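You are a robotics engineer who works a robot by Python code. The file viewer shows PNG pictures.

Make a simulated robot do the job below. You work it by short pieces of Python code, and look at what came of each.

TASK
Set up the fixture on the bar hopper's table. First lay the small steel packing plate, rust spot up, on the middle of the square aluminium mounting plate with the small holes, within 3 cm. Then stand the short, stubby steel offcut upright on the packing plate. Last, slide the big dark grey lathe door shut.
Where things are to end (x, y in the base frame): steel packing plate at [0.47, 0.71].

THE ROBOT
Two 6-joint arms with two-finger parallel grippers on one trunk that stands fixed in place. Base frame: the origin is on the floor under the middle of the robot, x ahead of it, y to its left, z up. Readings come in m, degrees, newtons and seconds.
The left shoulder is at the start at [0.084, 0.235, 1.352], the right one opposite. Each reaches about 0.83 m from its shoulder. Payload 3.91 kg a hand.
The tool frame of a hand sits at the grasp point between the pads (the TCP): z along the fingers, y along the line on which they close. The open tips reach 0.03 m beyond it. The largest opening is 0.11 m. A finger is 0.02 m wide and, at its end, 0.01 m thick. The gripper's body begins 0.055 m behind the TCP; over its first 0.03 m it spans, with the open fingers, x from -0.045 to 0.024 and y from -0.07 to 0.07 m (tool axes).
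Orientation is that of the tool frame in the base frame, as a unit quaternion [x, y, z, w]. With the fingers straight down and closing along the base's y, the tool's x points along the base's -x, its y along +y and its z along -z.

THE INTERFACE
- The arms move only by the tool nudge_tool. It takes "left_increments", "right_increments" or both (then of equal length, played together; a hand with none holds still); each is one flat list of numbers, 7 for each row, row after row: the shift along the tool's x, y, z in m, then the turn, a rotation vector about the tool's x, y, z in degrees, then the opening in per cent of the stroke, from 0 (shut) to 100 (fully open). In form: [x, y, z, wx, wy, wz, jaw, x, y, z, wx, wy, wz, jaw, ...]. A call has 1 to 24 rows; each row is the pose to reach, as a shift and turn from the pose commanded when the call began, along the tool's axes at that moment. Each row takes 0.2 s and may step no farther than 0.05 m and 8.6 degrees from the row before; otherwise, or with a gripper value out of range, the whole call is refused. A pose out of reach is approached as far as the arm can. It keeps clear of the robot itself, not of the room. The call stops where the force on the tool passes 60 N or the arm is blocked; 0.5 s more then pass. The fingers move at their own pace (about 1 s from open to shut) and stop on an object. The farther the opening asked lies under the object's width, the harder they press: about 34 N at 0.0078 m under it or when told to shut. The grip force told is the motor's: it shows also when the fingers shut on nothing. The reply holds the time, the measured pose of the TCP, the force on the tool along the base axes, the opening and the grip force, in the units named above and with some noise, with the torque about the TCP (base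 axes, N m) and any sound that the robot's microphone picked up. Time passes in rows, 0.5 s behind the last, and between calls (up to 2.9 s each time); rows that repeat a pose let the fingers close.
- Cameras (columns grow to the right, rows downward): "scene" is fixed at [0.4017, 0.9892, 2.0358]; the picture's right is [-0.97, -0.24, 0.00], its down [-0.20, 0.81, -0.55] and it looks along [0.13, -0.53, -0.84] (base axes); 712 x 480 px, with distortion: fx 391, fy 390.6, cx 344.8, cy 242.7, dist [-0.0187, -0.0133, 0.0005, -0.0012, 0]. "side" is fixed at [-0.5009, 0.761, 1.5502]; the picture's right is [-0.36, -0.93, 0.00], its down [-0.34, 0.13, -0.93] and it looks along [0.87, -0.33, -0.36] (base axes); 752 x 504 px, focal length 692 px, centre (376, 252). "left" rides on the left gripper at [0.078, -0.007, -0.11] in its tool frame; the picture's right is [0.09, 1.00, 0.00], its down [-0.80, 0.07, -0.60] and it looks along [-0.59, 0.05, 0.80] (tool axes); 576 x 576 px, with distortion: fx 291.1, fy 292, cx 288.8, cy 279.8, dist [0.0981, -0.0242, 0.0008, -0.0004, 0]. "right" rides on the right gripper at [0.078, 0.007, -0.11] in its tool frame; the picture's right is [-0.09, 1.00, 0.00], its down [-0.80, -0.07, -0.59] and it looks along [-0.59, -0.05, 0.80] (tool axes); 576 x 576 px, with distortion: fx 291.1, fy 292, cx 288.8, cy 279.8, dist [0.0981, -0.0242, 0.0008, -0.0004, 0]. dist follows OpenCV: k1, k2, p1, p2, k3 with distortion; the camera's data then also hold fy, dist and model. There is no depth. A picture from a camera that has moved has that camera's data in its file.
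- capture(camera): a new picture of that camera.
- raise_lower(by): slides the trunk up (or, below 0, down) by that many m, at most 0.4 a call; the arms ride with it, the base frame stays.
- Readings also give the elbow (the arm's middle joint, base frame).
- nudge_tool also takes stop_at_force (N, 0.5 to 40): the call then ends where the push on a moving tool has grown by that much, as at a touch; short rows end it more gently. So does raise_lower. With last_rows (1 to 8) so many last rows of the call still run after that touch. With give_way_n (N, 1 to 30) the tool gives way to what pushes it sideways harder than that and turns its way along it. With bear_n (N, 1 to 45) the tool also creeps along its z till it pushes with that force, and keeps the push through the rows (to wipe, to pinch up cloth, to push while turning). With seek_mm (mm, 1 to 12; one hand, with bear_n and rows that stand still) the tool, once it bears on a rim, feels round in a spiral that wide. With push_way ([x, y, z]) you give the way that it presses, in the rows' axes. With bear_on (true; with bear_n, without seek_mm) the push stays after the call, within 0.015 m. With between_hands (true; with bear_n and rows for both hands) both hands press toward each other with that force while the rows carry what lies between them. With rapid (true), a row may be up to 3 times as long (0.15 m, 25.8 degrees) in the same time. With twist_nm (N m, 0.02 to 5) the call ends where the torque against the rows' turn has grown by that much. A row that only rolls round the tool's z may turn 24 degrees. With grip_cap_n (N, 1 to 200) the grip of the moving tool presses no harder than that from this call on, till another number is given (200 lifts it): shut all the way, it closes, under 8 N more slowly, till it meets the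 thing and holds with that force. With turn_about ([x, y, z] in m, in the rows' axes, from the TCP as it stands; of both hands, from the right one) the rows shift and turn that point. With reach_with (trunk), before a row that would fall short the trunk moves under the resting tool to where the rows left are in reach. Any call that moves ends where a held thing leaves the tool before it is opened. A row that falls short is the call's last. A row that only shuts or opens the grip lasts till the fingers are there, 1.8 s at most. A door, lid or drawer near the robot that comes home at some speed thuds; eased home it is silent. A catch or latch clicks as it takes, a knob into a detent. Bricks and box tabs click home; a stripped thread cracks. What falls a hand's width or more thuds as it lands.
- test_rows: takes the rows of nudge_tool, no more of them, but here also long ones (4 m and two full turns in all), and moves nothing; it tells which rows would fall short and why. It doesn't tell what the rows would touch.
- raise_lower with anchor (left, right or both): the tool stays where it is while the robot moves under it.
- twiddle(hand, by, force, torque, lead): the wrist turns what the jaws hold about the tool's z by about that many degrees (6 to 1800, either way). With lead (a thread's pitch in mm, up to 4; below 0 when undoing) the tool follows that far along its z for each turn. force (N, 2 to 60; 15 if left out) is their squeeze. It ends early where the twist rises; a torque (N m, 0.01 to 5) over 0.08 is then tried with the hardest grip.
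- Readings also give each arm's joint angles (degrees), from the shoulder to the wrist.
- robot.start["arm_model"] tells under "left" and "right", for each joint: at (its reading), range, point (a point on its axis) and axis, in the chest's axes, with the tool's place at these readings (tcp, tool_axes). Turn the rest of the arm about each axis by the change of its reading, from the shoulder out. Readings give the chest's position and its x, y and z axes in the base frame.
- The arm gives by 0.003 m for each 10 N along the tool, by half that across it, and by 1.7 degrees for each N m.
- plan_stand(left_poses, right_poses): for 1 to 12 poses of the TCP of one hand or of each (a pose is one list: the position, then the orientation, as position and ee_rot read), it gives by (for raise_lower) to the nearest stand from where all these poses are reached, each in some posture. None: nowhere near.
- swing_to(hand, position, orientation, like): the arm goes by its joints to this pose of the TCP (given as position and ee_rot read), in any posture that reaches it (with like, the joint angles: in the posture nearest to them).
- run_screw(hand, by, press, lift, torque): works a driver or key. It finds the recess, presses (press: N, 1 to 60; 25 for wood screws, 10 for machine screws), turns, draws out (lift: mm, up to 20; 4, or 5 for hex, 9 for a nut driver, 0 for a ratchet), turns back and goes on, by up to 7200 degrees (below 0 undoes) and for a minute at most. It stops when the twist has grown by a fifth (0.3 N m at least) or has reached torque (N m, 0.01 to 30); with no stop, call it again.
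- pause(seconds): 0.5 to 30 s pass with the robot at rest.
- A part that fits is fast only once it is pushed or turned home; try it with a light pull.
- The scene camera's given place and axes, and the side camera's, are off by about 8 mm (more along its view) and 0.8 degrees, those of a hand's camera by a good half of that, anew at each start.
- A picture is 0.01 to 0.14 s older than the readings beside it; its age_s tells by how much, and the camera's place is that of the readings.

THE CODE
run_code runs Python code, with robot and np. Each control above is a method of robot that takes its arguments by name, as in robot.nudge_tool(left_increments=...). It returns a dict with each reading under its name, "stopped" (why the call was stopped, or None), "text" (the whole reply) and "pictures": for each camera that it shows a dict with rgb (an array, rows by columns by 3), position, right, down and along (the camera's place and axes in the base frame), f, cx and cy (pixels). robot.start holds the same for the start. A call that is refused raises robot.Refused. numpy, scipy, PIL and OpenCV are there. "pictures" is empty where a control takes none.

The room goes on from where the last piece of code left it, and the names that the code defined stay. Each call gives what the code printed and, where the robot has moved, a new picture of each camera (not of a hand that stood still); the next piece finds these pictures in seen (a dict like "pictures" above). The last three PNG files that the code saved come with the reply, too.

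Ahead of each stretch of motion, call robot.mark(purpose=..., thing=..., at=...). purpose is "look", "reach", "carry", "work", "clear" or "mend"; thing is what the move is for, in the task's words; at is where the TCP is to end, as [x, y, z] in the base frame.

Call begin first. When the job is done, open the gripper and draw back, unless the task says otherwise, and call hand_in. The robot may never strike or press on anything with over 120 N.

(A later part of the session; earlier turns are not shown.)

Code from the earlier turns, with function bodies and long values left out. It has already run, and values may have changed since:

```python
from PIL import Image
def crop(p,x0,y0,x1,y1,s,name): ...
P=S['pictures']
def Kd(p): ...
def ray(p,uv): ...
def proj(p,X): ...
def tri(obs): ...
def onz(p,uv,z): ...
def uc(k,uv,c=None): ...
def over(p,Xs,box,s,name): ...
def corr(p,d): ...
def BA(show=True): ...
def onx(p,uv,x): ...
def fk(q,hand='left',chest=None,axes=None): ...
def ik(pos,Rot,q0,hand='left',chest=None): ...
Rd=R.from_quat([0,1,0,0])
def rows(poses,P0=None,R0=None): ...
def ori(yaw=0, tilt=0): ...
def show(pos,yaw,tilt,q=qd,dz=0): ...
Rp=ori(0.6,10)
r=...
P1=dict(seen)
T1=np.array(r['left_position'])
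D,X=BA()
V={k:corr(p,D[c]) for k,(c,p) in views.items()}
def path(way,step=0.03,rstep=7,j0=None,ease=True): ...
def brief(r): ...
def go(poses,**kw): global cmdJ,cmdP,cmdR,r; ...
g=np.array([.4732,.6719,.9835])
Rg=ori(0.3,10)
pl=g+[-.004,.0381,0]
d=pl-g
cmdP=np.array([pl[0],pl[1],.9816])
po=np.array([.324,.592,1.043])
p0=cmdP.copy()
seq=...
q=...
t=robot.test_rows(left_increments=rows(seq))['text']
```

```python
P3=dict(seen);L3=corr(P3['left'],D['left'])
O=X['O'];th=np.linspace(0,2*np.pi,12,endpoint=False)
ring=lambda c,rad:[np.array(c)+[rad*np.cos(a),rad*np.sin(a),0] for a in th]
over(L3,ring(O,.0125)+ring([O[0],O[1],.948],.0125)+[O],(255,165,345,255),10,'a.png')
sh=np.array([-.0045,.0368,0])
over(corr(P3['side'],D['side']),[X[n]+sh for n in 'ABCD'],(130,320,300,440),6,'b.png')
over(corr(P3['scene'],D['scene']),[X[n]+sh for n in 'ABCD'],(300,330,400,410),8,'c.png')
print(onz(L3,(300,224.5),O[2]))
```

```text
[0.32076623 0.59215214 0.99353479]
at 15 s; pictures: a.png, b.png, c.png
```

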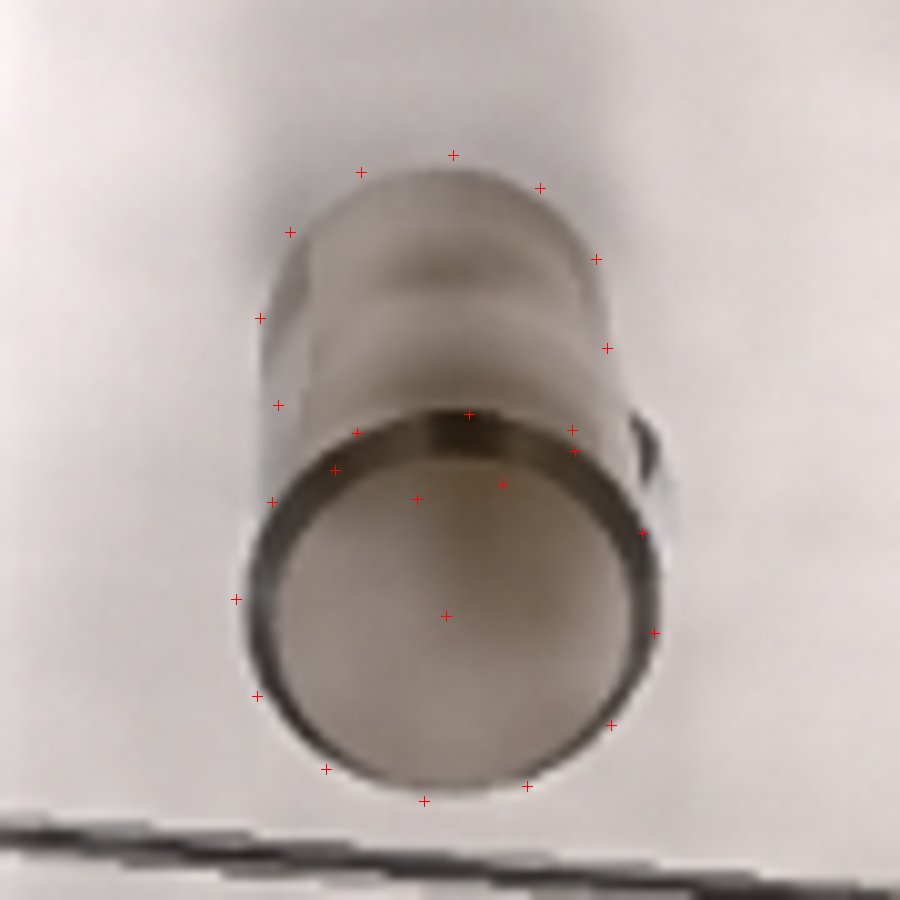

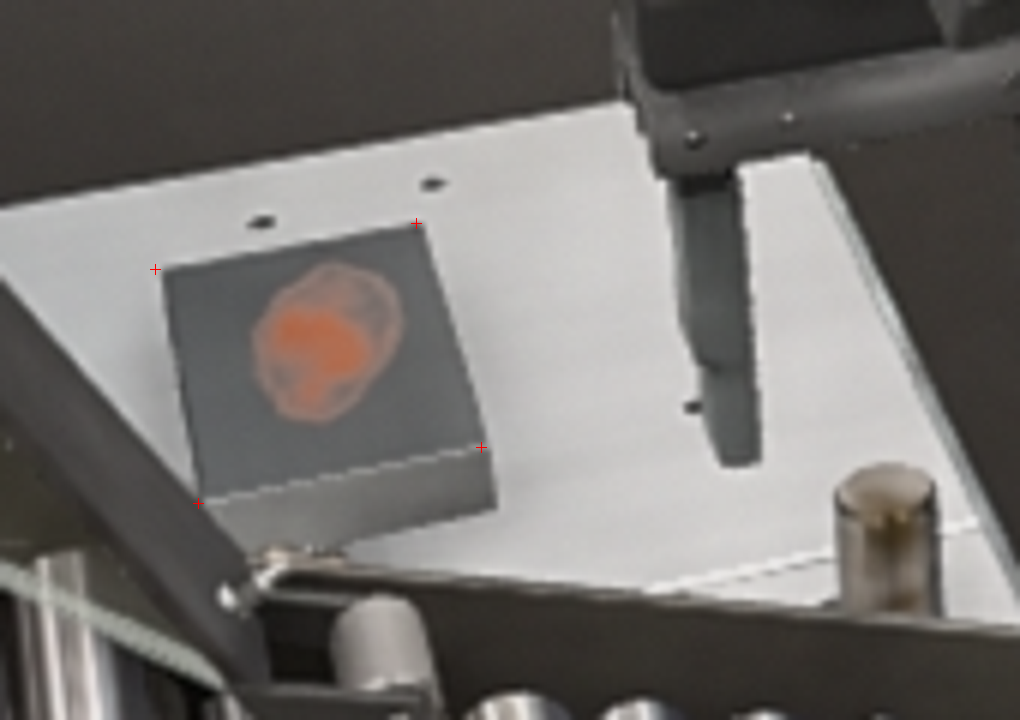

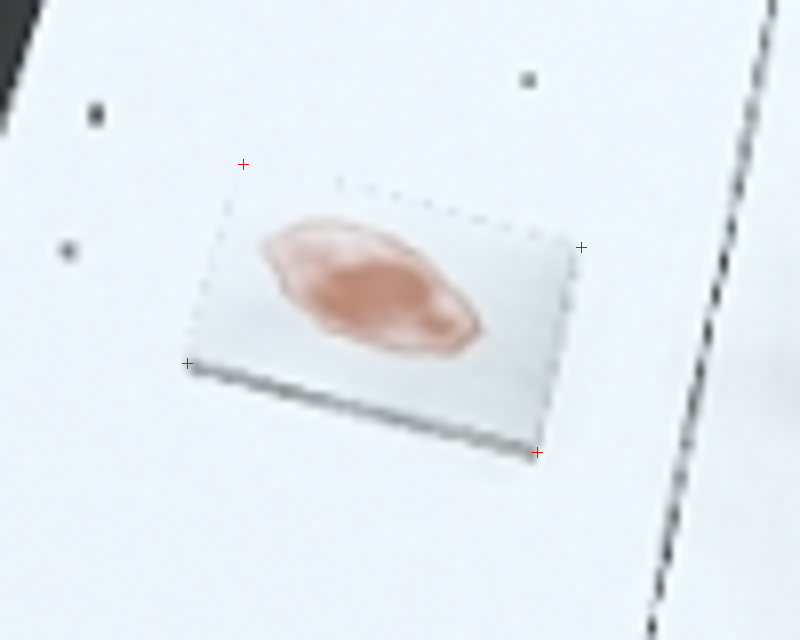

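```python
def tcp_from_cam(p,Rot): return np.array(p['position'])-Rot.apply([.078,-.007,-.11])
print(tcp_from_cam(P1['left'],Rp),T1, tcp_from_cam(P3['left'],Rd))
go_=np.array([.3218,.5925,.990])
robot.mark(purpose="reach",thing="steel offcut",at=list(map(float,go_)))
go(path([(go_,Rd,48)],step=.02))
```

```text
[0.45743774 0.67220403 1.06711571] [0.4566 0.6721 1.0698] [0.3253 0.59   1.0422]
clock: 16.6
left_position: [0.3211, 0.5904, 0.9896]
left_ee_rot: [-0.001, 1.0, 0.002, -0.001]
left_ft_force: [0.3, 0.4, -0.3]
left_moment: [0.01, 0.01, -0.05]
left_grip_width: 0.0531
left_grasp_force: 0.0
left_joint angles: [-17.8, 75.2, 0.0, 94.8, 74.2, -74.1, 0.6]
left_elbow: [0.042, 0.5704, 1.2646]
left joints allow a turn about the tool's z of: [170.0, -170.0]
trunk travel left (down, up): [-0.848, 0.092]
chest position: [0.0037, 0.0001, 1.3521]
at 17 s; pictures: scene, left, side
```

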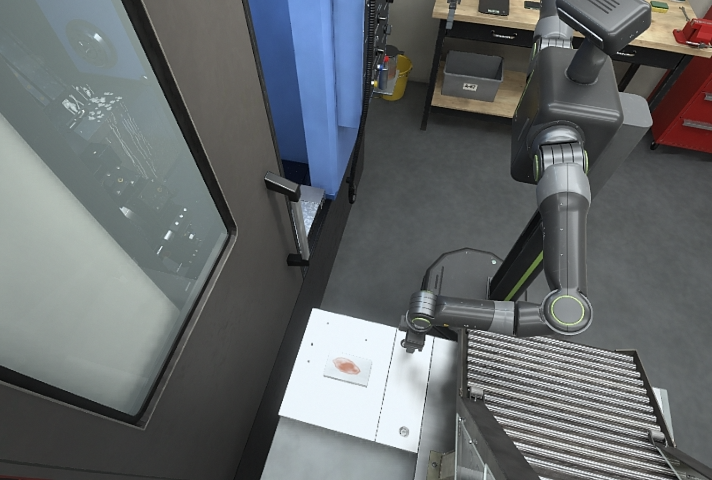

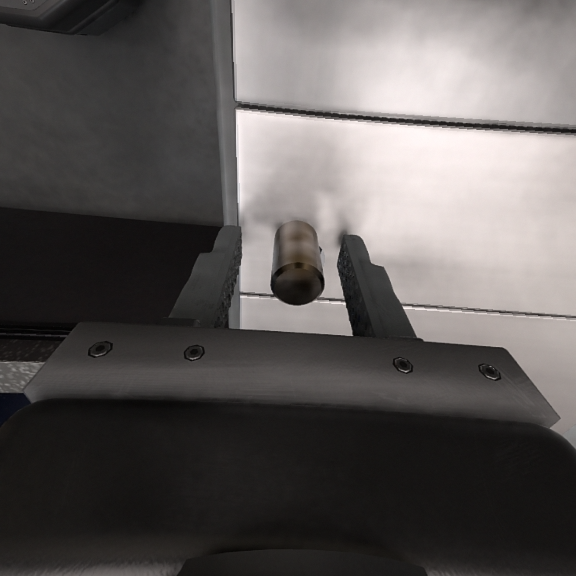

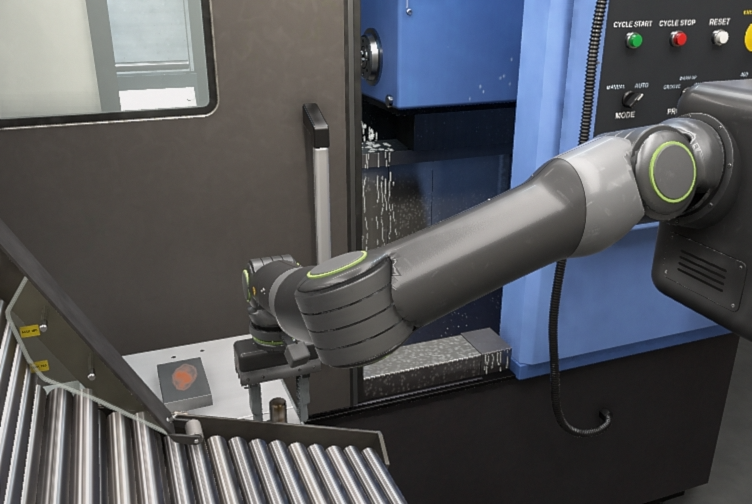

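```python
g2=go_+[.0005,.0015,0]
robot.mark(purpose="reach",thing="steel offcut",at=list(map(float,g2)))
go([(g2,Rd,38),(g2,Rd,0)])
```

```text
clock: 17.5
left_position: [0.3225, 0.5926, 0.9903]
left_ee_rot: [-0.001, 1.0, 0.001, -0.003]
left_ft_force: [0.3, 0.1, 1.7]
left_moment: [-0.02, -0.04, -0.01]
left_grip_width: 0.0243
left_grasp_force: 34.2
left_joint angles: [-17.1, 74.8, 0.0, 94.1, 74.1, -74.7, 0.0]
left_elbow: [0.0407, 0.5738, 1.2626]
left joints allow a turn about the tool's z of: [170.0, -170.0]
trunk travel left (down, up): [-0.848, 0.092]
chest position: [0.0037, 0.0002, 1.3521]
at 18 s; pictures: scene, left, side
```

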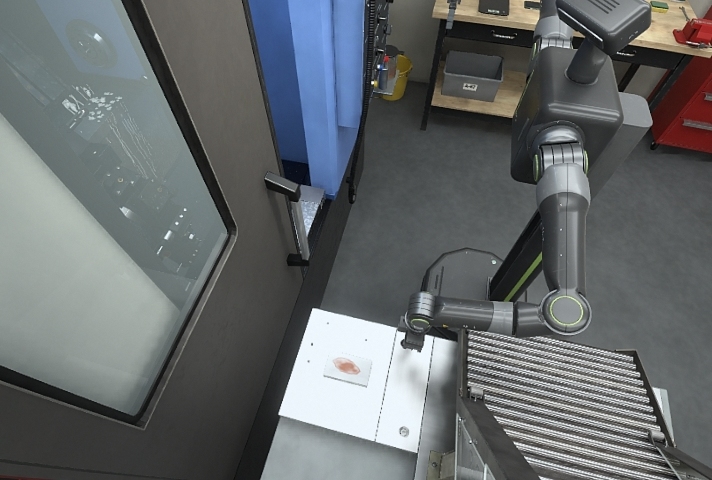

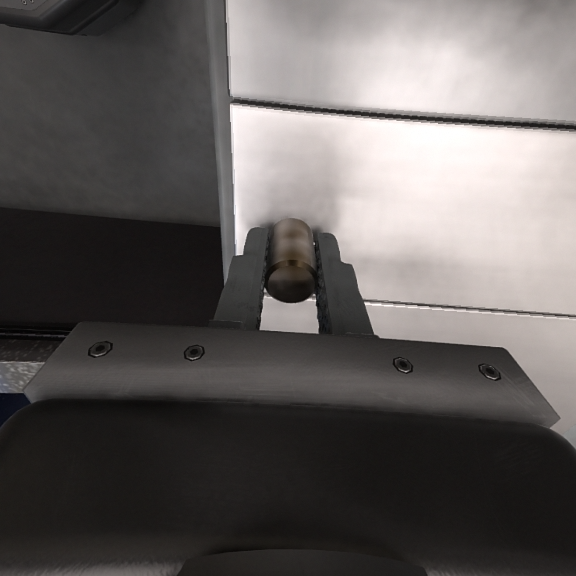

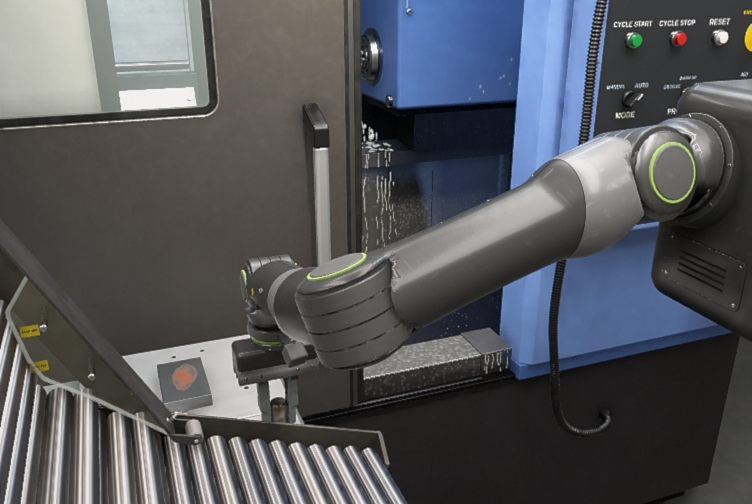

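```python
po2=np.array([.472,.709,1.010])
seq=path([(g2+[.002,.001,.028],Rd,0),([.385,.64,1.05],Rd,0),(po2+[-.012,-.01,.033],Rd,0),(po2+[0,0,.01],Rd,0)],step=.025)
t=robot.test_rows(left_increments=rows(seq+[(po2-[0,0,.006],Rd,0)]))['text'];print(t)
if t.startswith('every row'):
    robot.mark(purpose="carry",thing="steel offcut",at=list(map(float,po2)))
    go(seq)
    if not r['stopped']: go([(po2+[0,0,h],Rd,0) for h in (.006,.003,.001,-.001,-.003,-.005,-.007)],stop_at_force=5)
```

```text
every row is in reach
clock: 20.9
left_position: [0.471, 0.7092, 1.0207]
left_ee_rot: [-0.001, 1.0, 0.0, 0.001]
left_ft_force: [-0.3, 0.5, -2.3]
left_moment: [0.02, 0.01, -0.04]
left_grip_width: 0.0243
left_grasp_force: 33.9
left_joint angles: [33.8, 59.5, 0.0, 35.5, 48.3, -89.3, -36.6]
left_elbow: [0.2441, 0.5238, 1.2261]
left joints allow a turn about the tool's z of: [130.0, -210.0]
trunk travel left (down, up): [-0.848, 0.092]
chest position: [0.0047, 0.0, 1.3524]
clock: 22.7
left_position: [0.4736, 0.7098, 1.0096]
left_ee_rot: [-0.001, 1.0, 0.0, 0.001]
left_ft_force: [-0.4, -0.6, 0.2]
left_moment: [0.04, 0.04, 0.01]
left_grip_width: 0.0243
left_grasp_force: 33.5
left_joint angles: [34.7, 58.4, 0.0, 32.6, 47.3, -87.5, -37.9]
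left_elbow: [0.2469, 0.5186, 1.228]
left joints allow a turn about the tool's z of: [130.0, -210.0]
trunk travel left (down, up): [-0.848, 0.092]
chest position: [0.0045, -0.0003, 1.3524]
stopped in row 7 (left hand): the force on the tool changed by as much as was asked; the commanded pose now lies on the row's line, as far along as the tool got
at 23 s; pictures: scene, left, side
```

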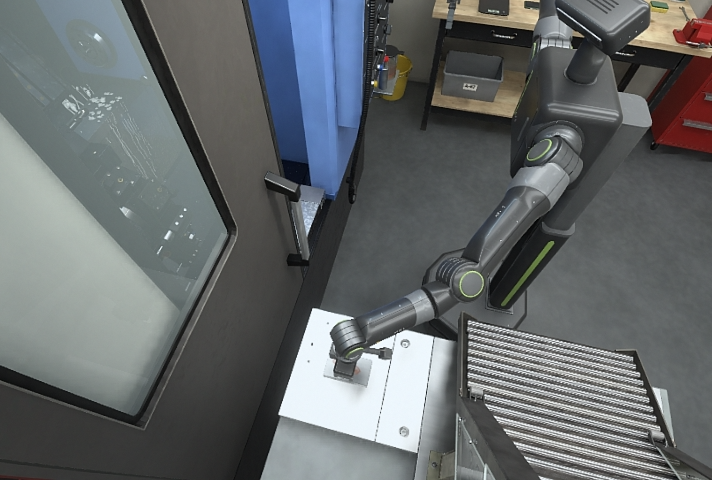

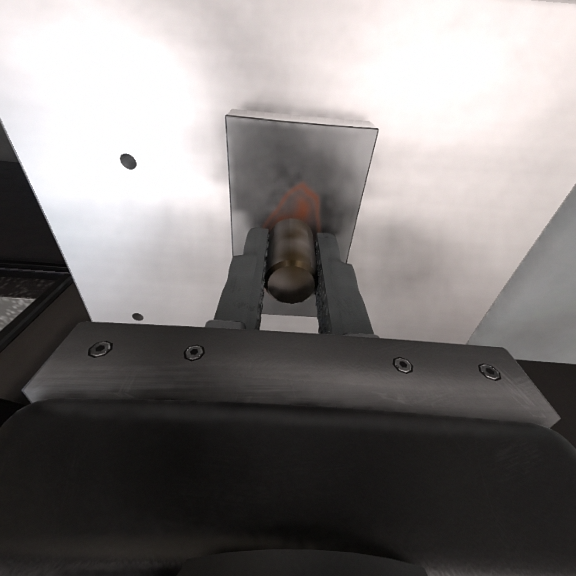

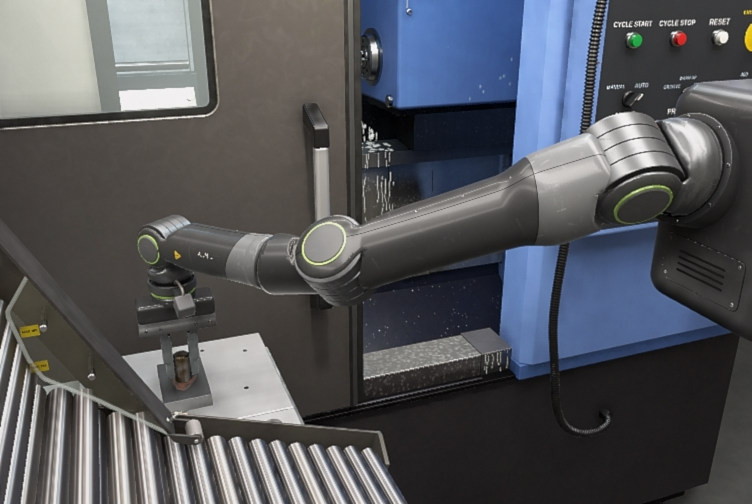

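```python
for t in (75,60,50):
  for dz in (0,-.1,-.15,-.2):
    q=[30,40,0,96,34,-65,12]
    print('dz',dz)
    for y in (.412,-.02): q=show([.675,y,1.215],0,t,q,dz)
crop(P['scene'],290,0,420,230,4.5,'a.png')
crop(P3['side'],470,0,700,450,2.4,'b.png')
Image.fromarray(P['right']['rgb']).crop((300,150,576,380)).resize((1104,920),Image.BICUBIC).save('c.png')
```

```text
dz 0
[0.675, 0.412, 1.215] 0 75 [ 25.  42.   0.  99.  28. -47.  16.] 0.0 elbow [0.238 0.457 1.129]
[0.675, -0.02, 1.215] 0 75 [ 41. -23.   0.  88. -29. -54.  10.] 0.0443 elbow [0.289 0.077 1.113]
dz -0.1
[0.675, 0.412, 1.215] 0 75 [ 35.  48.   0. 101.  34. -59.  19.] 0.0 elbow [0.273 0.479 1.084]
[0.675, -0.02, 1.215] 0 75 [ 53. -23.   0.  91. -31. -70.  11.] 0.0281 elbow [0.328 0.065 1.059]
dz -0.15
[0.675, 0.412, 1.215] 0 75 [ 41.  51.   0. 101.  37. -64.  19.] 0.0 elbow [0.292 0.484 1.065]
[0.675, -0.02, 1.215] 0 75 [ 59. -23.   0.  92. -32. -76.  12.] 0.0144 elbow [0.344 0.058 1.036]
dz -0.2
[0.675, 0.412, 1.215] 0 75 [ 48.  52.   0.  99.  39. -69.  18.] 0.0 elbow [0.313 0.483 1.046]
[0.675, -0.02, 1.215] 0 75 [ 66. -22.   0.  91. -33. -81.  13.] 0.0 elbow [0.36  0.054 1.016]
dz 0
[0.675, 0.412, 1.215] 0 60 [ 32.  43.   0.  96.  35. -67.  13.] 0.0 elbow [0.27  0.458 1.154]
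[0.675, -0.02, 1.215] 0 60 [ 48. -23.   0.  86. -29. -75.  12.] 0.025 elbow [0.313 0.07  1.139]
dz -0.1
[0.675, 0.412, 1.215] 0 60 [ 43.  48.   0.  97.  40. -78.  15.] 0.0 elbow [0.306 0.47  1.112]
[0.675, -0.02, 1.215] 0 60 [ 59. -23.   0.  88. -30. -87.  13.] 0.003 elbow [0.345 0.058 1.087]
dz -0.15
[0.675, 0.412, 1.215] 0 60 [ 50.  49.   0.  95.  42. -83.  14.] 0.0 elbow [0.325 0.47  1.093]
[0.675, -0.02, 1.215] 0 60 [ 67. -20.   0.  87. -27. -93.  15.] 0.0 elbow [0.368 0.063 1.07 ]
dz -0.2
[0.675, 0.412, 1.215] 0 60 [ 57.  50.   0.  92.  43. -88.  13.] 0.0 elbow [0.345 0.464 1.077]
[0.675, -0.02, 1.215] 0 60 [ 75. -17.   0.  84. -23. -98.  17.] 0.0 elbow [0.391 0.071 1.061]
dz 0
[0.675, 0.412, 1.215] 0 50 [ 37.  42.   0.  92.  37. -79.  10.] 0.0 elbow [0.295 0.451 1.17 ]
[0.675, -0.02, 1.215] 0 50 [ 52. -23.   0.  83. -28. -85.  14.] 0.0071 elbow [0.326 0.066 1.156]
dz -0.1
[0.675, 0.412, 1.215] 0 50 [ 49.  46.   0.  91.  41. -89.  12.] 0.0 elbow [0.331 0.457 1.13 ]
[0.675, -0.02, 1.215] 0 50 [ 65. -20.   0.  83. -24. -98.  16.] 0.0 elbow [0.368 0.069 1.113]
dz -0.15
[0.675, 0.412, 1.215] 0 50 [ 56.  47.   0.  89.  42. -94.  11.] 0.0 elbow [0.349 0.454 1.113]
[0.675, -0.02, 1.215] 0 50 [  73.  -16.    0.   81.  -20. -103.   18.] 0.0 elbow [0.39  0.076 1.101]
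dz -0.2
[0.675, 0.412, 1.215] 0 50 [ 63.  48.   0.  85.  42. -98.  10.] 0.0 elbow [0.366 0.447 1.099]
[0.675, -0.02, 1.215] 0 50 [  80.  -13.    0.   77.  -15. -106.   20.] 0.0 elbow [0.407 0.083 1.095]
at 23 s; pictures: a.png, b.png, c.png
```

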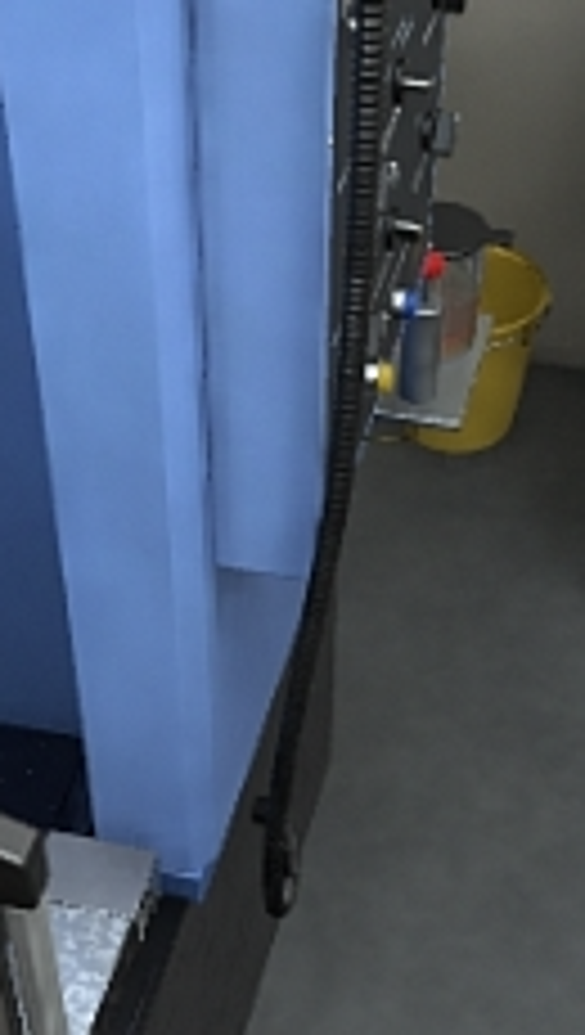

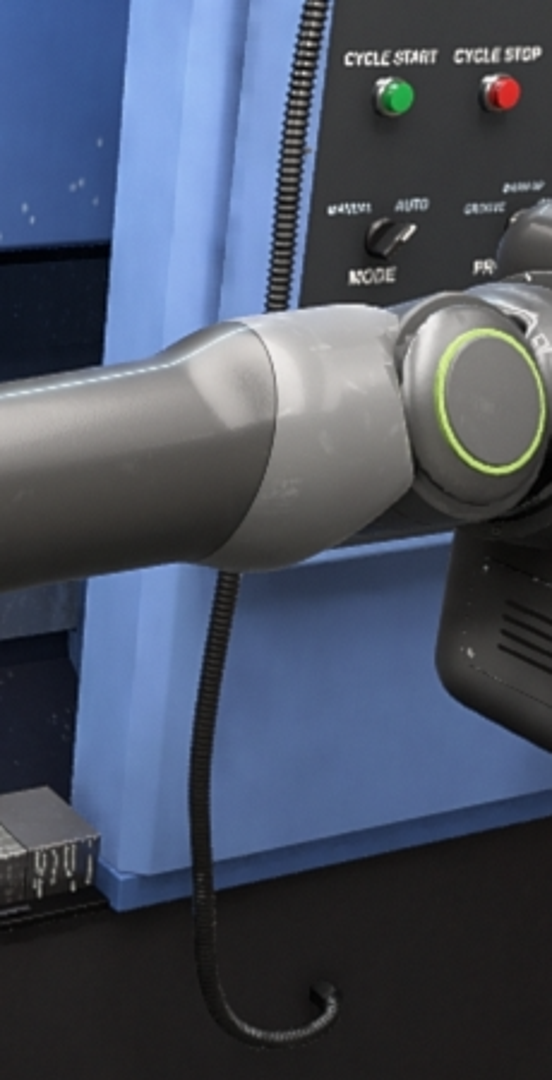

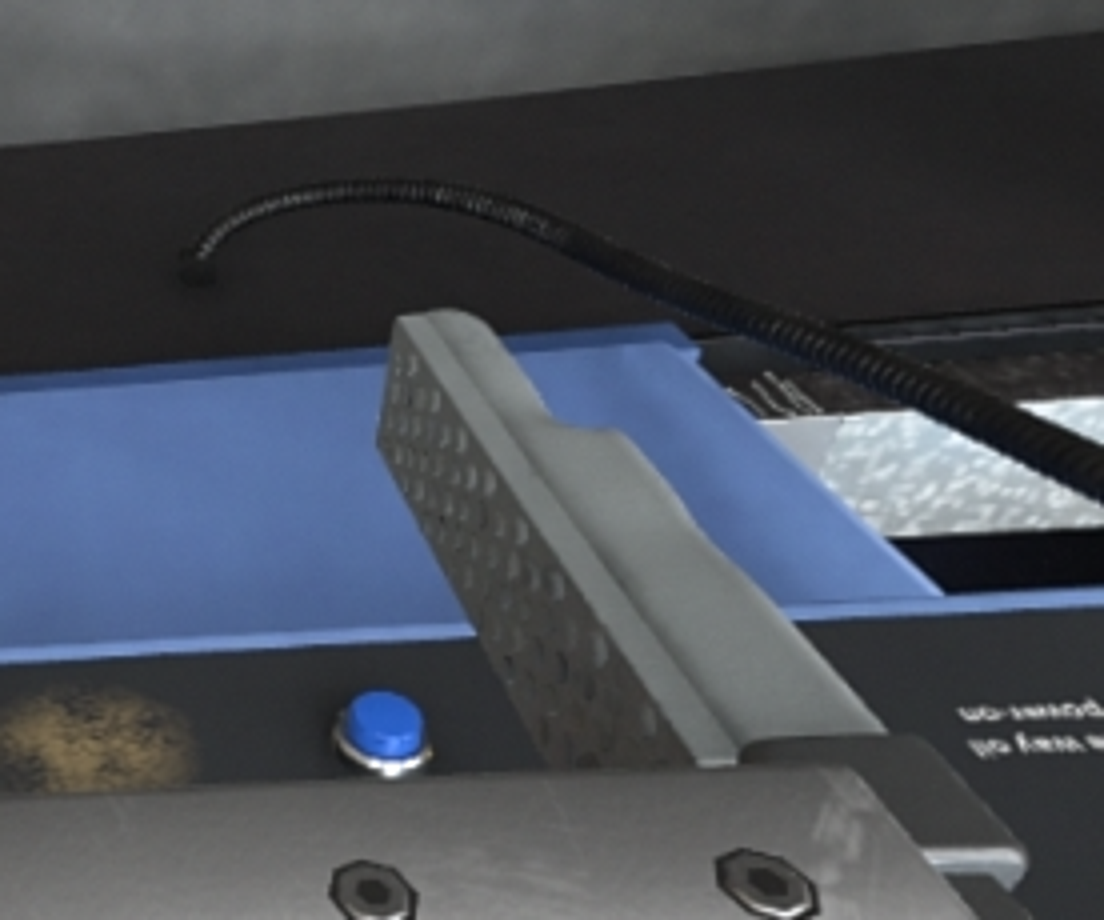

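```python
sc=np.array([uc(0,u,(290,0,4.5)) for u in [(371,0),(362,200),(350,380),(335,520),(305,620),(283,760),(272,870)]])
tt=np.linspace(0,len(sc)-1,300);scd=np.stack([np.interp(tt,range(len(sc)),sc[:,i]) for i in (0,1)],1)
for u in [(300,90),(290,170),(278,290),(226,590),(202,760)]:
    b=uc(0,u,(470,0,2.4));res=[tri([(V['scene'],a),(V['side'],b)]) for a in scd]
    k=np.argmin([np.linalg.norm(x[1]) for x in res]);print(res[k][0].round(3),res[k][1])
print('panel corner',tri([(V['scene'],uc(0,(216,568),(290,0,4.5))),(V['side'],uc(0,(180,566),(480,0,2.5)))]))
cmdP=np.array([po2[0],po2[1],1.0096]);cmdR=Rd
Rh=ori(0,58);hg=np.array([.675,.4125,1.21]);hpre=hg-Rh.apply([0,0,.075])
p0=cmdP.copy()
seqA=[(p0,Rd,55)]
seqB=path([(p0+[0,0,.03],Rd,55),(p0+[0,-.004,.065],Rd,55),([.505,.61,1.16],ori(0,20),60),([.575,.45,1.24],ori(0,50),65),(hpre,Rh,65)],step=.035,j0=55)
q=r['left_joint angles']
for p,o,j in seqB:
    q,e=ik(p,o,q);print(np.round(p,3),round(j),q.round(0),round(e,4),fk(q)[2][3].round(2))
show(hpre,0,58,q,-.15)
print(robot.test_rows(left_increments=rows(seqA+seqB))['text'])
```

```text
[ 0.61  -0.105  1.449] [array([ 0.1, -0.2]), array([-0.2,  0.2])]
[ 0.61  -0.104  1.389] [array([-0. ,  0.1]), array([ 0.1, -0.1])]
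[ 0.612 -0.107  1.293] [array([ 0. , -0.1]), array([-0.1,  0.1])]
[ 0.641 -0.111  1.019] [array([ 0. , -0.1]), array([-0.1,  0.1])]
[ 0.661 -0.12   0.839] [array([ 0. , -0.1]), array([-0.2,  0.1])]
panel corner (array([ 0.72415418, -0.13463606,  1.03247598]), [array([ 0.1, -0.2]), array([-0.3,  0.3])])
[0.472 0.709 1.029] 55 [ 36.  59.   0.  34.  47. -90. -38.] 0.0 [0.25 0.52 1.23]
[0.472 0.707 1.064] 55 [ 35.  62.   0.  40.  49. -95. -35.] 0.0 [0.24 0.53 1.24]
[0.474 0.697 1.093] 56 [ 31.  65.   0.  49.  56. -96. -29.] 0.0 [0.22 0.54 1.25]
[0.481 0.674 1.117] 57 [ 25.  69.   0.  61.  64. -94. -21.] 0.0 [0.19 0.55 1.25]
[0.492 0.644 1.139] 59 [ 21.  71.   0.  71.  70. -90. -13.] 0.0 [0.17 0.56 1.26]
[0.504 0.614 1.158] 60 [ 19.  73.   0.  79.  73. -86.  -6.] 0.0 [0.16 0.57 1.27]
[0.514 0.586 1.175] 61 [ 17.  75.   0.  86.  75. -81.   1.] 0.0 [0.15 0.57 1.28]
[0.525 0.557 1.192] 62 [ 16.  76.   0.  93.  74. -76.   7.] 0.0 [0.15 0.57 1.28]
[0.536 0.527 1.208] 63 [ 16.  76.   0.  99.  71. -73.  13.] 0.0 [0.15 0.57 1.28]
[0.549 0.497 1.222] 63 [ 18.  73.   0. 104.  66. -72.  19.] 0.0 [0.16 0.57 1.27]
[0.564 0.468 1.234] 64 [ 20.  69.   0. 108.  59. -72.  22.] 0.0 [0.18 0.56 1.25]
[0.581 0.441 1.243] 65 [ 23.  63.   0. 110.  52. -73.  24.] 0.0 [0.2  0.54 1.22]
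[0.601 0.422 1.248] 65 [ 26.  57.   0. 110.  45. -73.  24.] 0.0 [0.22 0.52 1.2 ]
[0.611 0.412 1.25 ] 65 [ 27.  54.   0. 110.  42. -73.  23.] 0.0 [0.23 0.51 1.19]
[0.61139639 0.4125     1.24974394] 0 58 [ 49.  59.   0. 105.  52. -89.  23.] 0.0 elbow [0.292 0.51  1.127]
every row is in reach
at 23 s; pictures: scene, side
```

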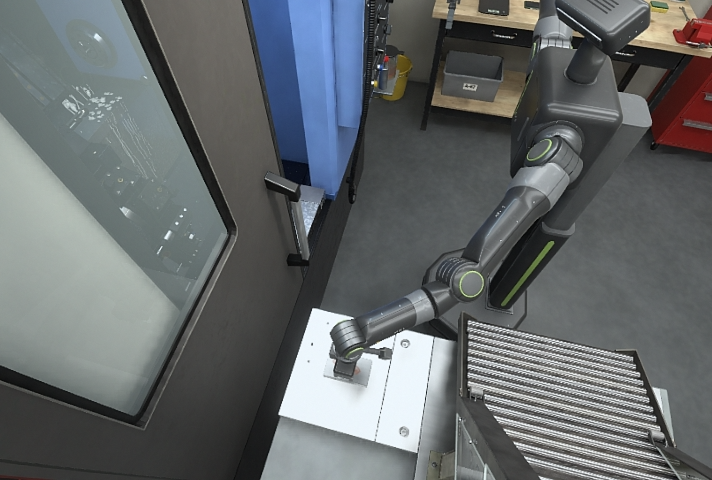

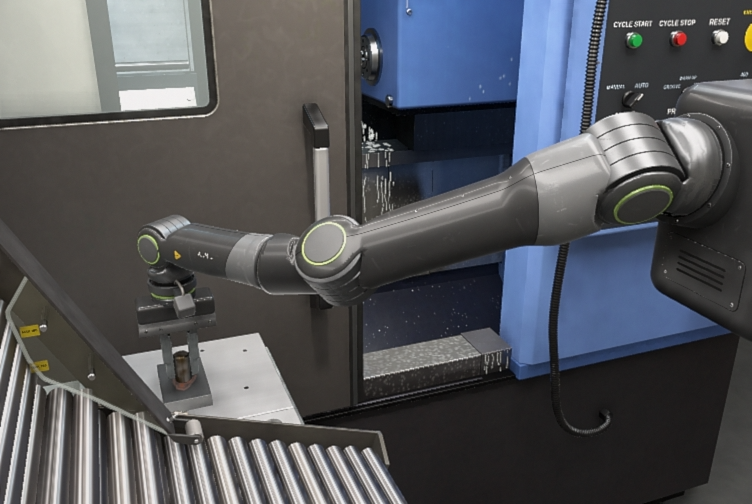

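```python
seqB=[(p,o,62) for p,o,j in seqB]
robot.mark(purpose="clear",thing="steel offcut",at=list(map(float,p0)))
go([(p0,Rd,62)])
robot.mark(purpose="reach",thing="lathe door handle",at=list(map(float,hg)))
go(seqB)
```

```text
clock: 23.9
left_position: [0.4737, 0.7098, 1.0094]
left_ee_rot: [-0.001, 1.0, -0.001, -0.001]
left_ft_force: [0.3, 0.0, -0.3]
left_mean force: [0.33, -0.07, 0.57]
left_moment: [0.01, 0.05, 0.01]
left_grip_width: 0.0688
left_grasp_force: 0.0
left_joint angles: [35.0, 58.3, 0.0, 32.2, 46.9, -87.5, -38.1]
left_elbow: [0.2521, 0.5181, 1.226]
left joints allow a turn about the tool's z of: [130.0, -210.0]
trunk travel left (down, up): [-0.848, 0.092]
chest position: [0.0044, -0.0004, 1.3524]
clock: 27.8
left_position: [0.6116, 0.4117, 1.2485]
left_ee_rot: [0.0, 0.875, 0.0, 0.484]
left_ft_force: [-0.2, 0.3, 0.6]
left_moment: [0.0, 0.0, -0.01]
left_grip_width: 0.0688
left_grasp_force: 0.0
left_joint angles: [26.8, 54.3, 0.0, 110.7, 42.0, -72.8, 23.8]
left_elbow: [0.2265, 0.5105, 1.1864]
left joints allow a turn about the tool's z of: [190.0, -150.0]
trunk travel left (down, up): [-0.848, 0.092]
chest position: [0.0043, -0.0001, 1.3526]
at 28 s; pictures: scene, left, side
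```

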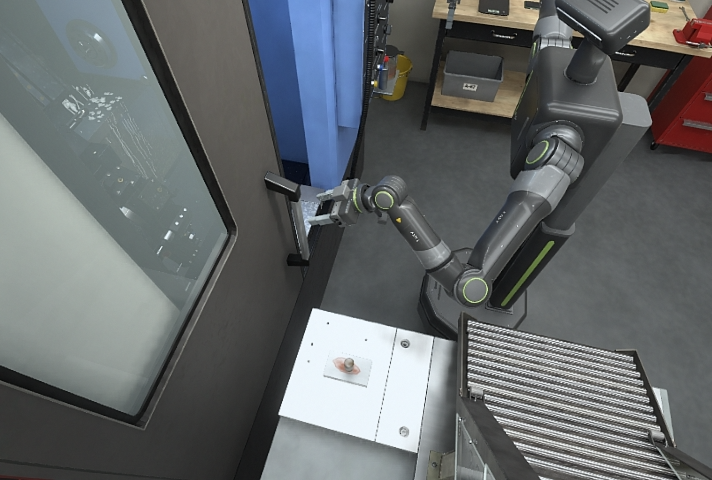

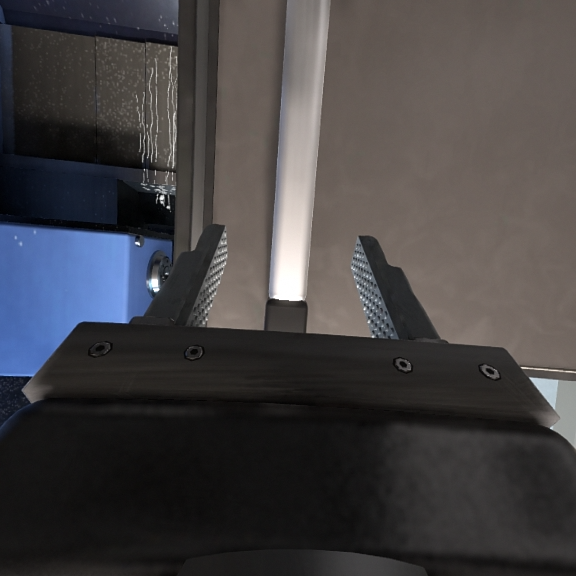

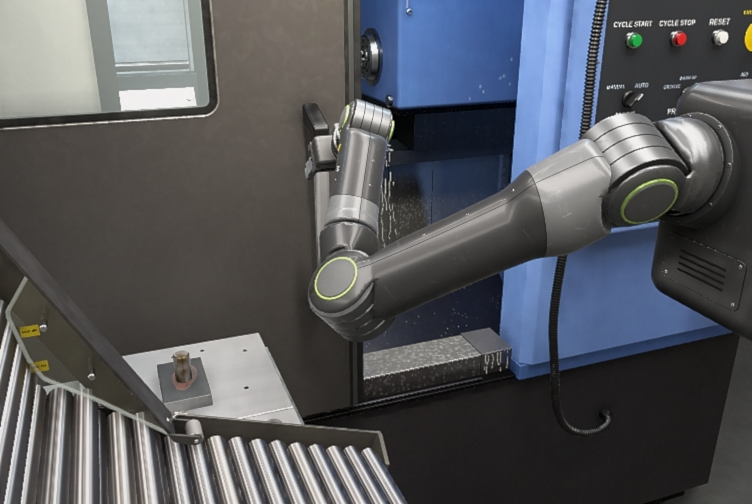

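```python
P4=dict(seen);L4=corr(P4['left'],D['left'])
print(tri([(L4,(288,300)),(V['scene'],uc(0,(416,425),(230,130,6))),(V['side'],uc(0,(156,235),(270,70,3)))]))
for uv in [(270,298),(306,299),(287,2),(330,2)]: print(onx(L4,uv,.677))
for uv in [(179,50),(197,50),(208,50),(219,50)]: print(onx(L4,uv,.752))
print(robot.test_rows(left_increments=rows([(hg,Rh,62),(hg+[0,-.435,0],Rh,0)]))['text'])
robot.mark(purpose="reach",thing="lathe door handle",at=list(map(float,hpre)))
r=robot.raise_lower(by=-.15,anchor='left');print(r['text'])
print(robot.test_rows(left_increments=rows([(hg,Rh,62),(hg+[0,-.2,0],Rh,0),(hg+[0,-.4,0],Rh,0),(hg+[0,-.445,0],Rh,0)]))['text'])
```

```text
(array([0.67201584, 0.4136738 , 1.26574582]), [array([ 2.6, -0.9]), array([ 0.2, -1.3]), array([-0.4,  0.7])])
[0.677      0.39961645 1.26665076]
[0.677      0.42463238 1.26559592]
[0.677      0.39780511 1.08443791]
[0.677      0.42399625 1.08176537]
[0.752      0.30847728 1.07282962]
[0.752      0.32317075 1.07092793]
[0.752      0.33222612 1.06978654]
[0.752      0.34133642 1.06866317]
left hand would fall short: row 2 (row 2: the arm would meet the robot's body; short by 0.085 m and 0.0 degrees; the last pose is in reach with the trunk moved by -0.15 m; with reach_with the robot looks for a place from which the rows are in reach)
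clock: 30.5
left_position: [0.6111, 0.4094, 1.2487]
left_ee_rot: [0.0, 0.874, -0.001, 0.486]
left_ft_force: [-0.1, 0.9, 0.1]
left_moment: [-0.01, 0.0, 0.03]
left_grip_width: 0.0688
left_grasp_force: 0.0
left_joint angles: [48.8, 60.1, 0.0, 105.6, 52.2, -89.4, 23.4]
left_elbow: [0.2904, 0.5103, 1.1285]
right_position: [0.3974, -0.563, 1.1324]
right_ee_rot: [0.0, 1.0, 0.001, -0.001]
right_ft_force: [0.2, 0.0, 1.0]
right_moment: [-0.03, 0.04, 0.02]
right_grip_width: 0.1099
right_grasp_force: 0.0
right_joint angles: [-3.7, 113.8, 0.0, 93.5, 113.7, -85.0, 2.3]
right_elbow: [0.1017, -0.5534, 1.3422]
trunk travel left (down, up): [-0.698, 0.242]
chest position: [0.0037, -0.0014, 1.2009]
chest axes: [[1.0, 0.0, -0.0034], [0.0, 1.0, 0.0005], [0.0034, -0.0005, 1.0]]
every row is in reach
at 30 s; pictures: scene, right, side
```

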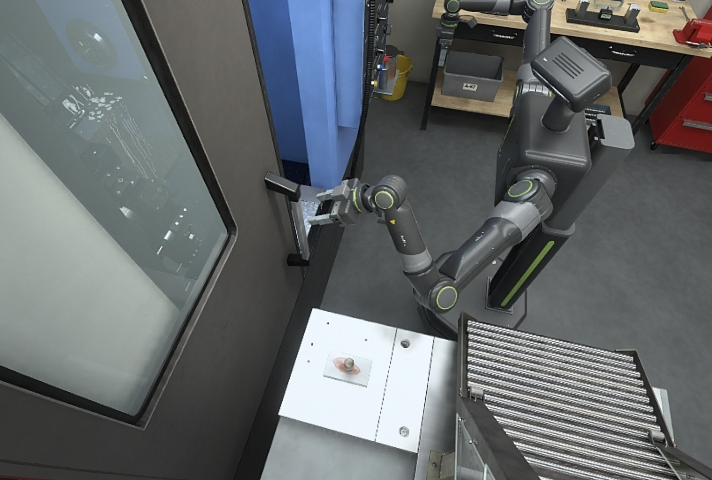

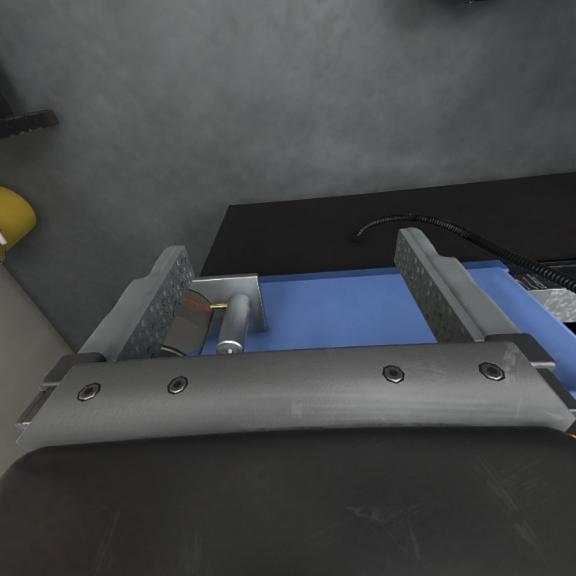

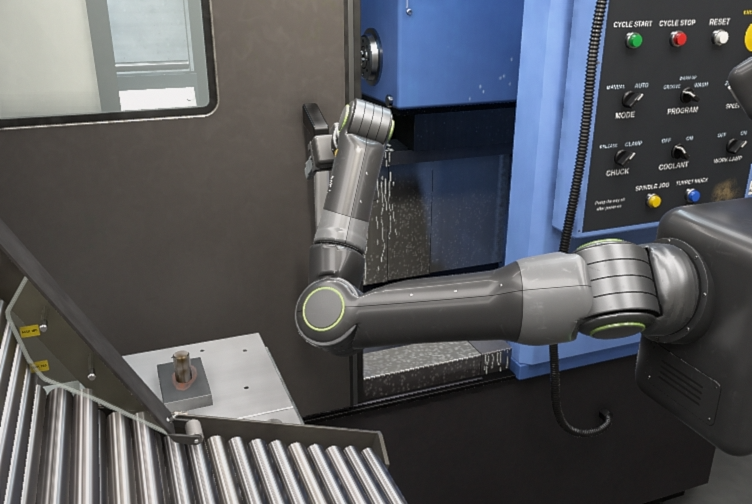

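```python
cmdP=np.array([.6113,.4105,1.2492])
hg=np.array([.677,.412,1.208])
robot.mark(purpose="reach",thing="lathe door handle",at=list(map(float,hg)))
go(path([(hg,Rh,52)],step=.025)+[(hg,Rh,0)])
```

```text
clock: 33.3
left_position: [0.6779, 0.4141, 1.2078]
left_ee_rot: [0.001, 0.875, 0.001, 0.484]
left_ft_force: [2.0, 2.6, 1.3]
left_moment: [-0.01, -0.03, 0.09]
left_grip_width: 0.0267
left_grasp_force: 33.7
left_joint angles: [50.1, 49.2, 0.0, 94.1, 42.2, -84.4, 13.8]
left_elbow: [0.3286, 0.4679, 1.0931]
left joints allow a turn about the tool's z of: [180.0, -150.0]
trunk travel left (down, up): [-0.698, 0.242]
chest position: [0.0041, -0.001, 1.2014]
at 33 s; pictures: scene, left, side
```

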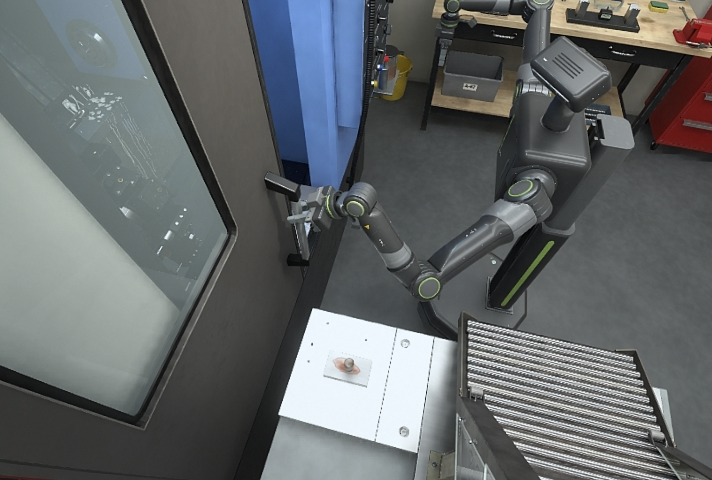

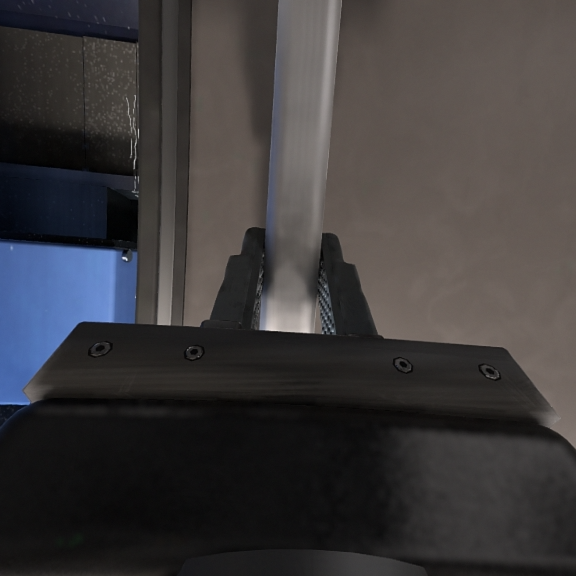

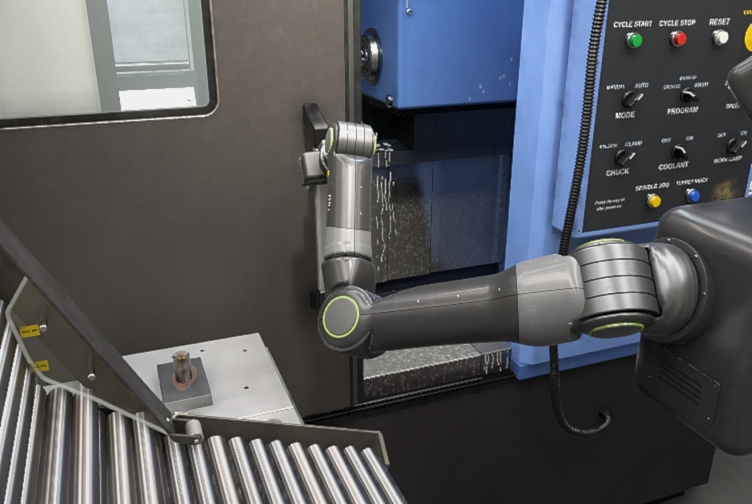

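```python
w=np.minimum(1,np.minimum((np.arange(24)+.6)/6,(24-np.arange(24)-.3)/6));s=np.cumsum(w)/w.sum()*.37
robot.mark(purpose="work",thing="lathe door",at=[.677,0.0,1.208])
go([(hg-[0,a,0],Rh,0) for a in s])
```

```text
clock: 38.7
left_position: [0.6786, 0.0485, 1.2089]
left_ee_rot: [-0.001, 0.875, 0.001, 0.485]
left_ft_force: [-0.6, 10.8, 1.5]
left_moment: [-0.07, -0.15, 0.0]
left_grip_width: 0.0267
left_grasp_force: 33.6
left_joint angles: [63.8, -12.2, 0.0, 94.4, -19.4, -99.0, 11.5]
left_elbow: [0.387, 0.1102, 1.0573]
left joints allow a turn about the tool's z of: [180.0, -160.0]
trunk travel left (down, up): [-0.698, 0.242]
chest position: [0.0044, 0.0005, 1.2016]
at 39 s; pictures: scene, left, side
```

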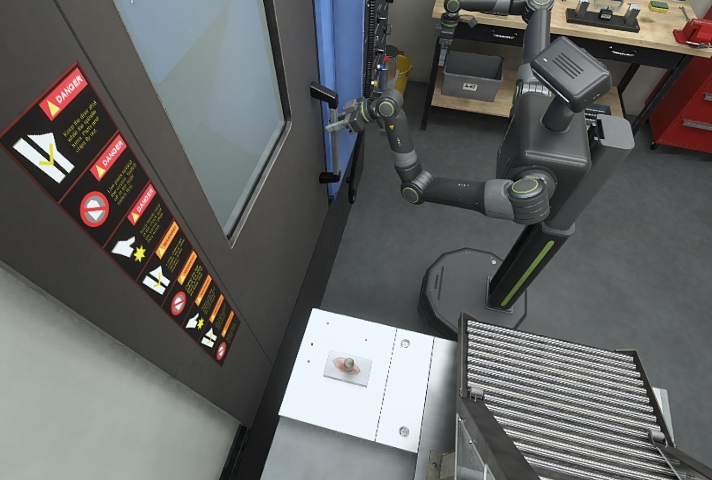

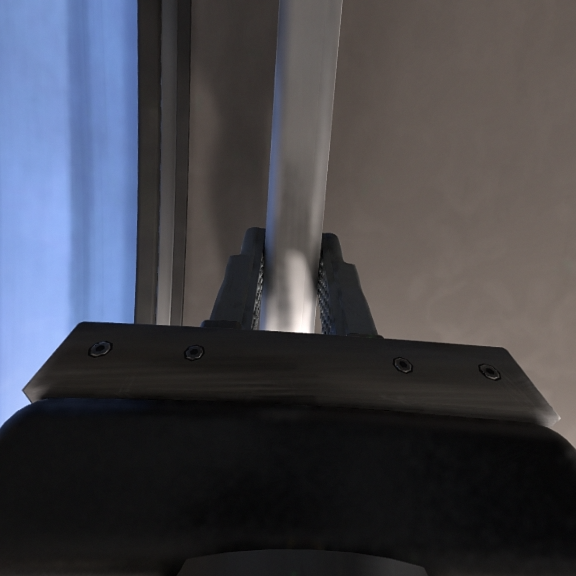

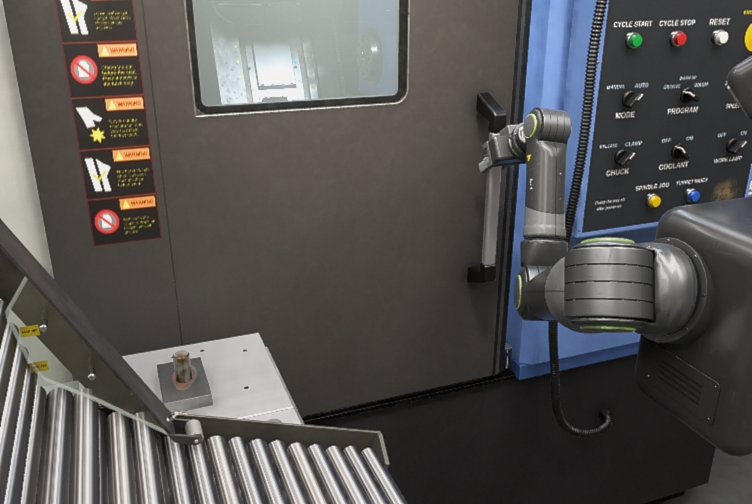

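```python
p0=cmdP.copy()
robot.mark(purpose="work",thing="lathe door",at=[.677,0.005,1.208])
go([(p0-[0,a,0],Rh,0) for a in np.arange(1,17)*.004],stop_at_force=22)
crop(robot.capture(camera='side')['pictures']['side'],450,240,570,400,6,'a.png')
```

```text
clock: 41.9
left_position: [0.6783, 0.0137, 1.2065]
left_ee_rot: [-0.001, 0.875, 0.001, 0.485]
left_ft_force: [-3.0, 15.6, -0.7]
left_moment: [-0.01, -0.16, -0.19]
left_grip_width: 0.0267
left_grasp_force: 34.1
left_joint angles: [65.3, -16.6, 0.0, 90.4, -23.7, -96.7, 12.9]
left_elbow: [0.3777, 0.0827, 1.0621]
left joints allow a turn about the tool's z of: [180.0, -150.0]
trunk travel left (down, up): [-0.697, 0.243]
chest position: [0.0044, 0.0004, 1.2013]
heard: thud
stopped in row 14 (left hand): the force on the tool changed by as much as was asked; the commanded pose now lies on the row's line, as far along as the tool got
at 42 s; pictures: scene, left, side, a.png
```

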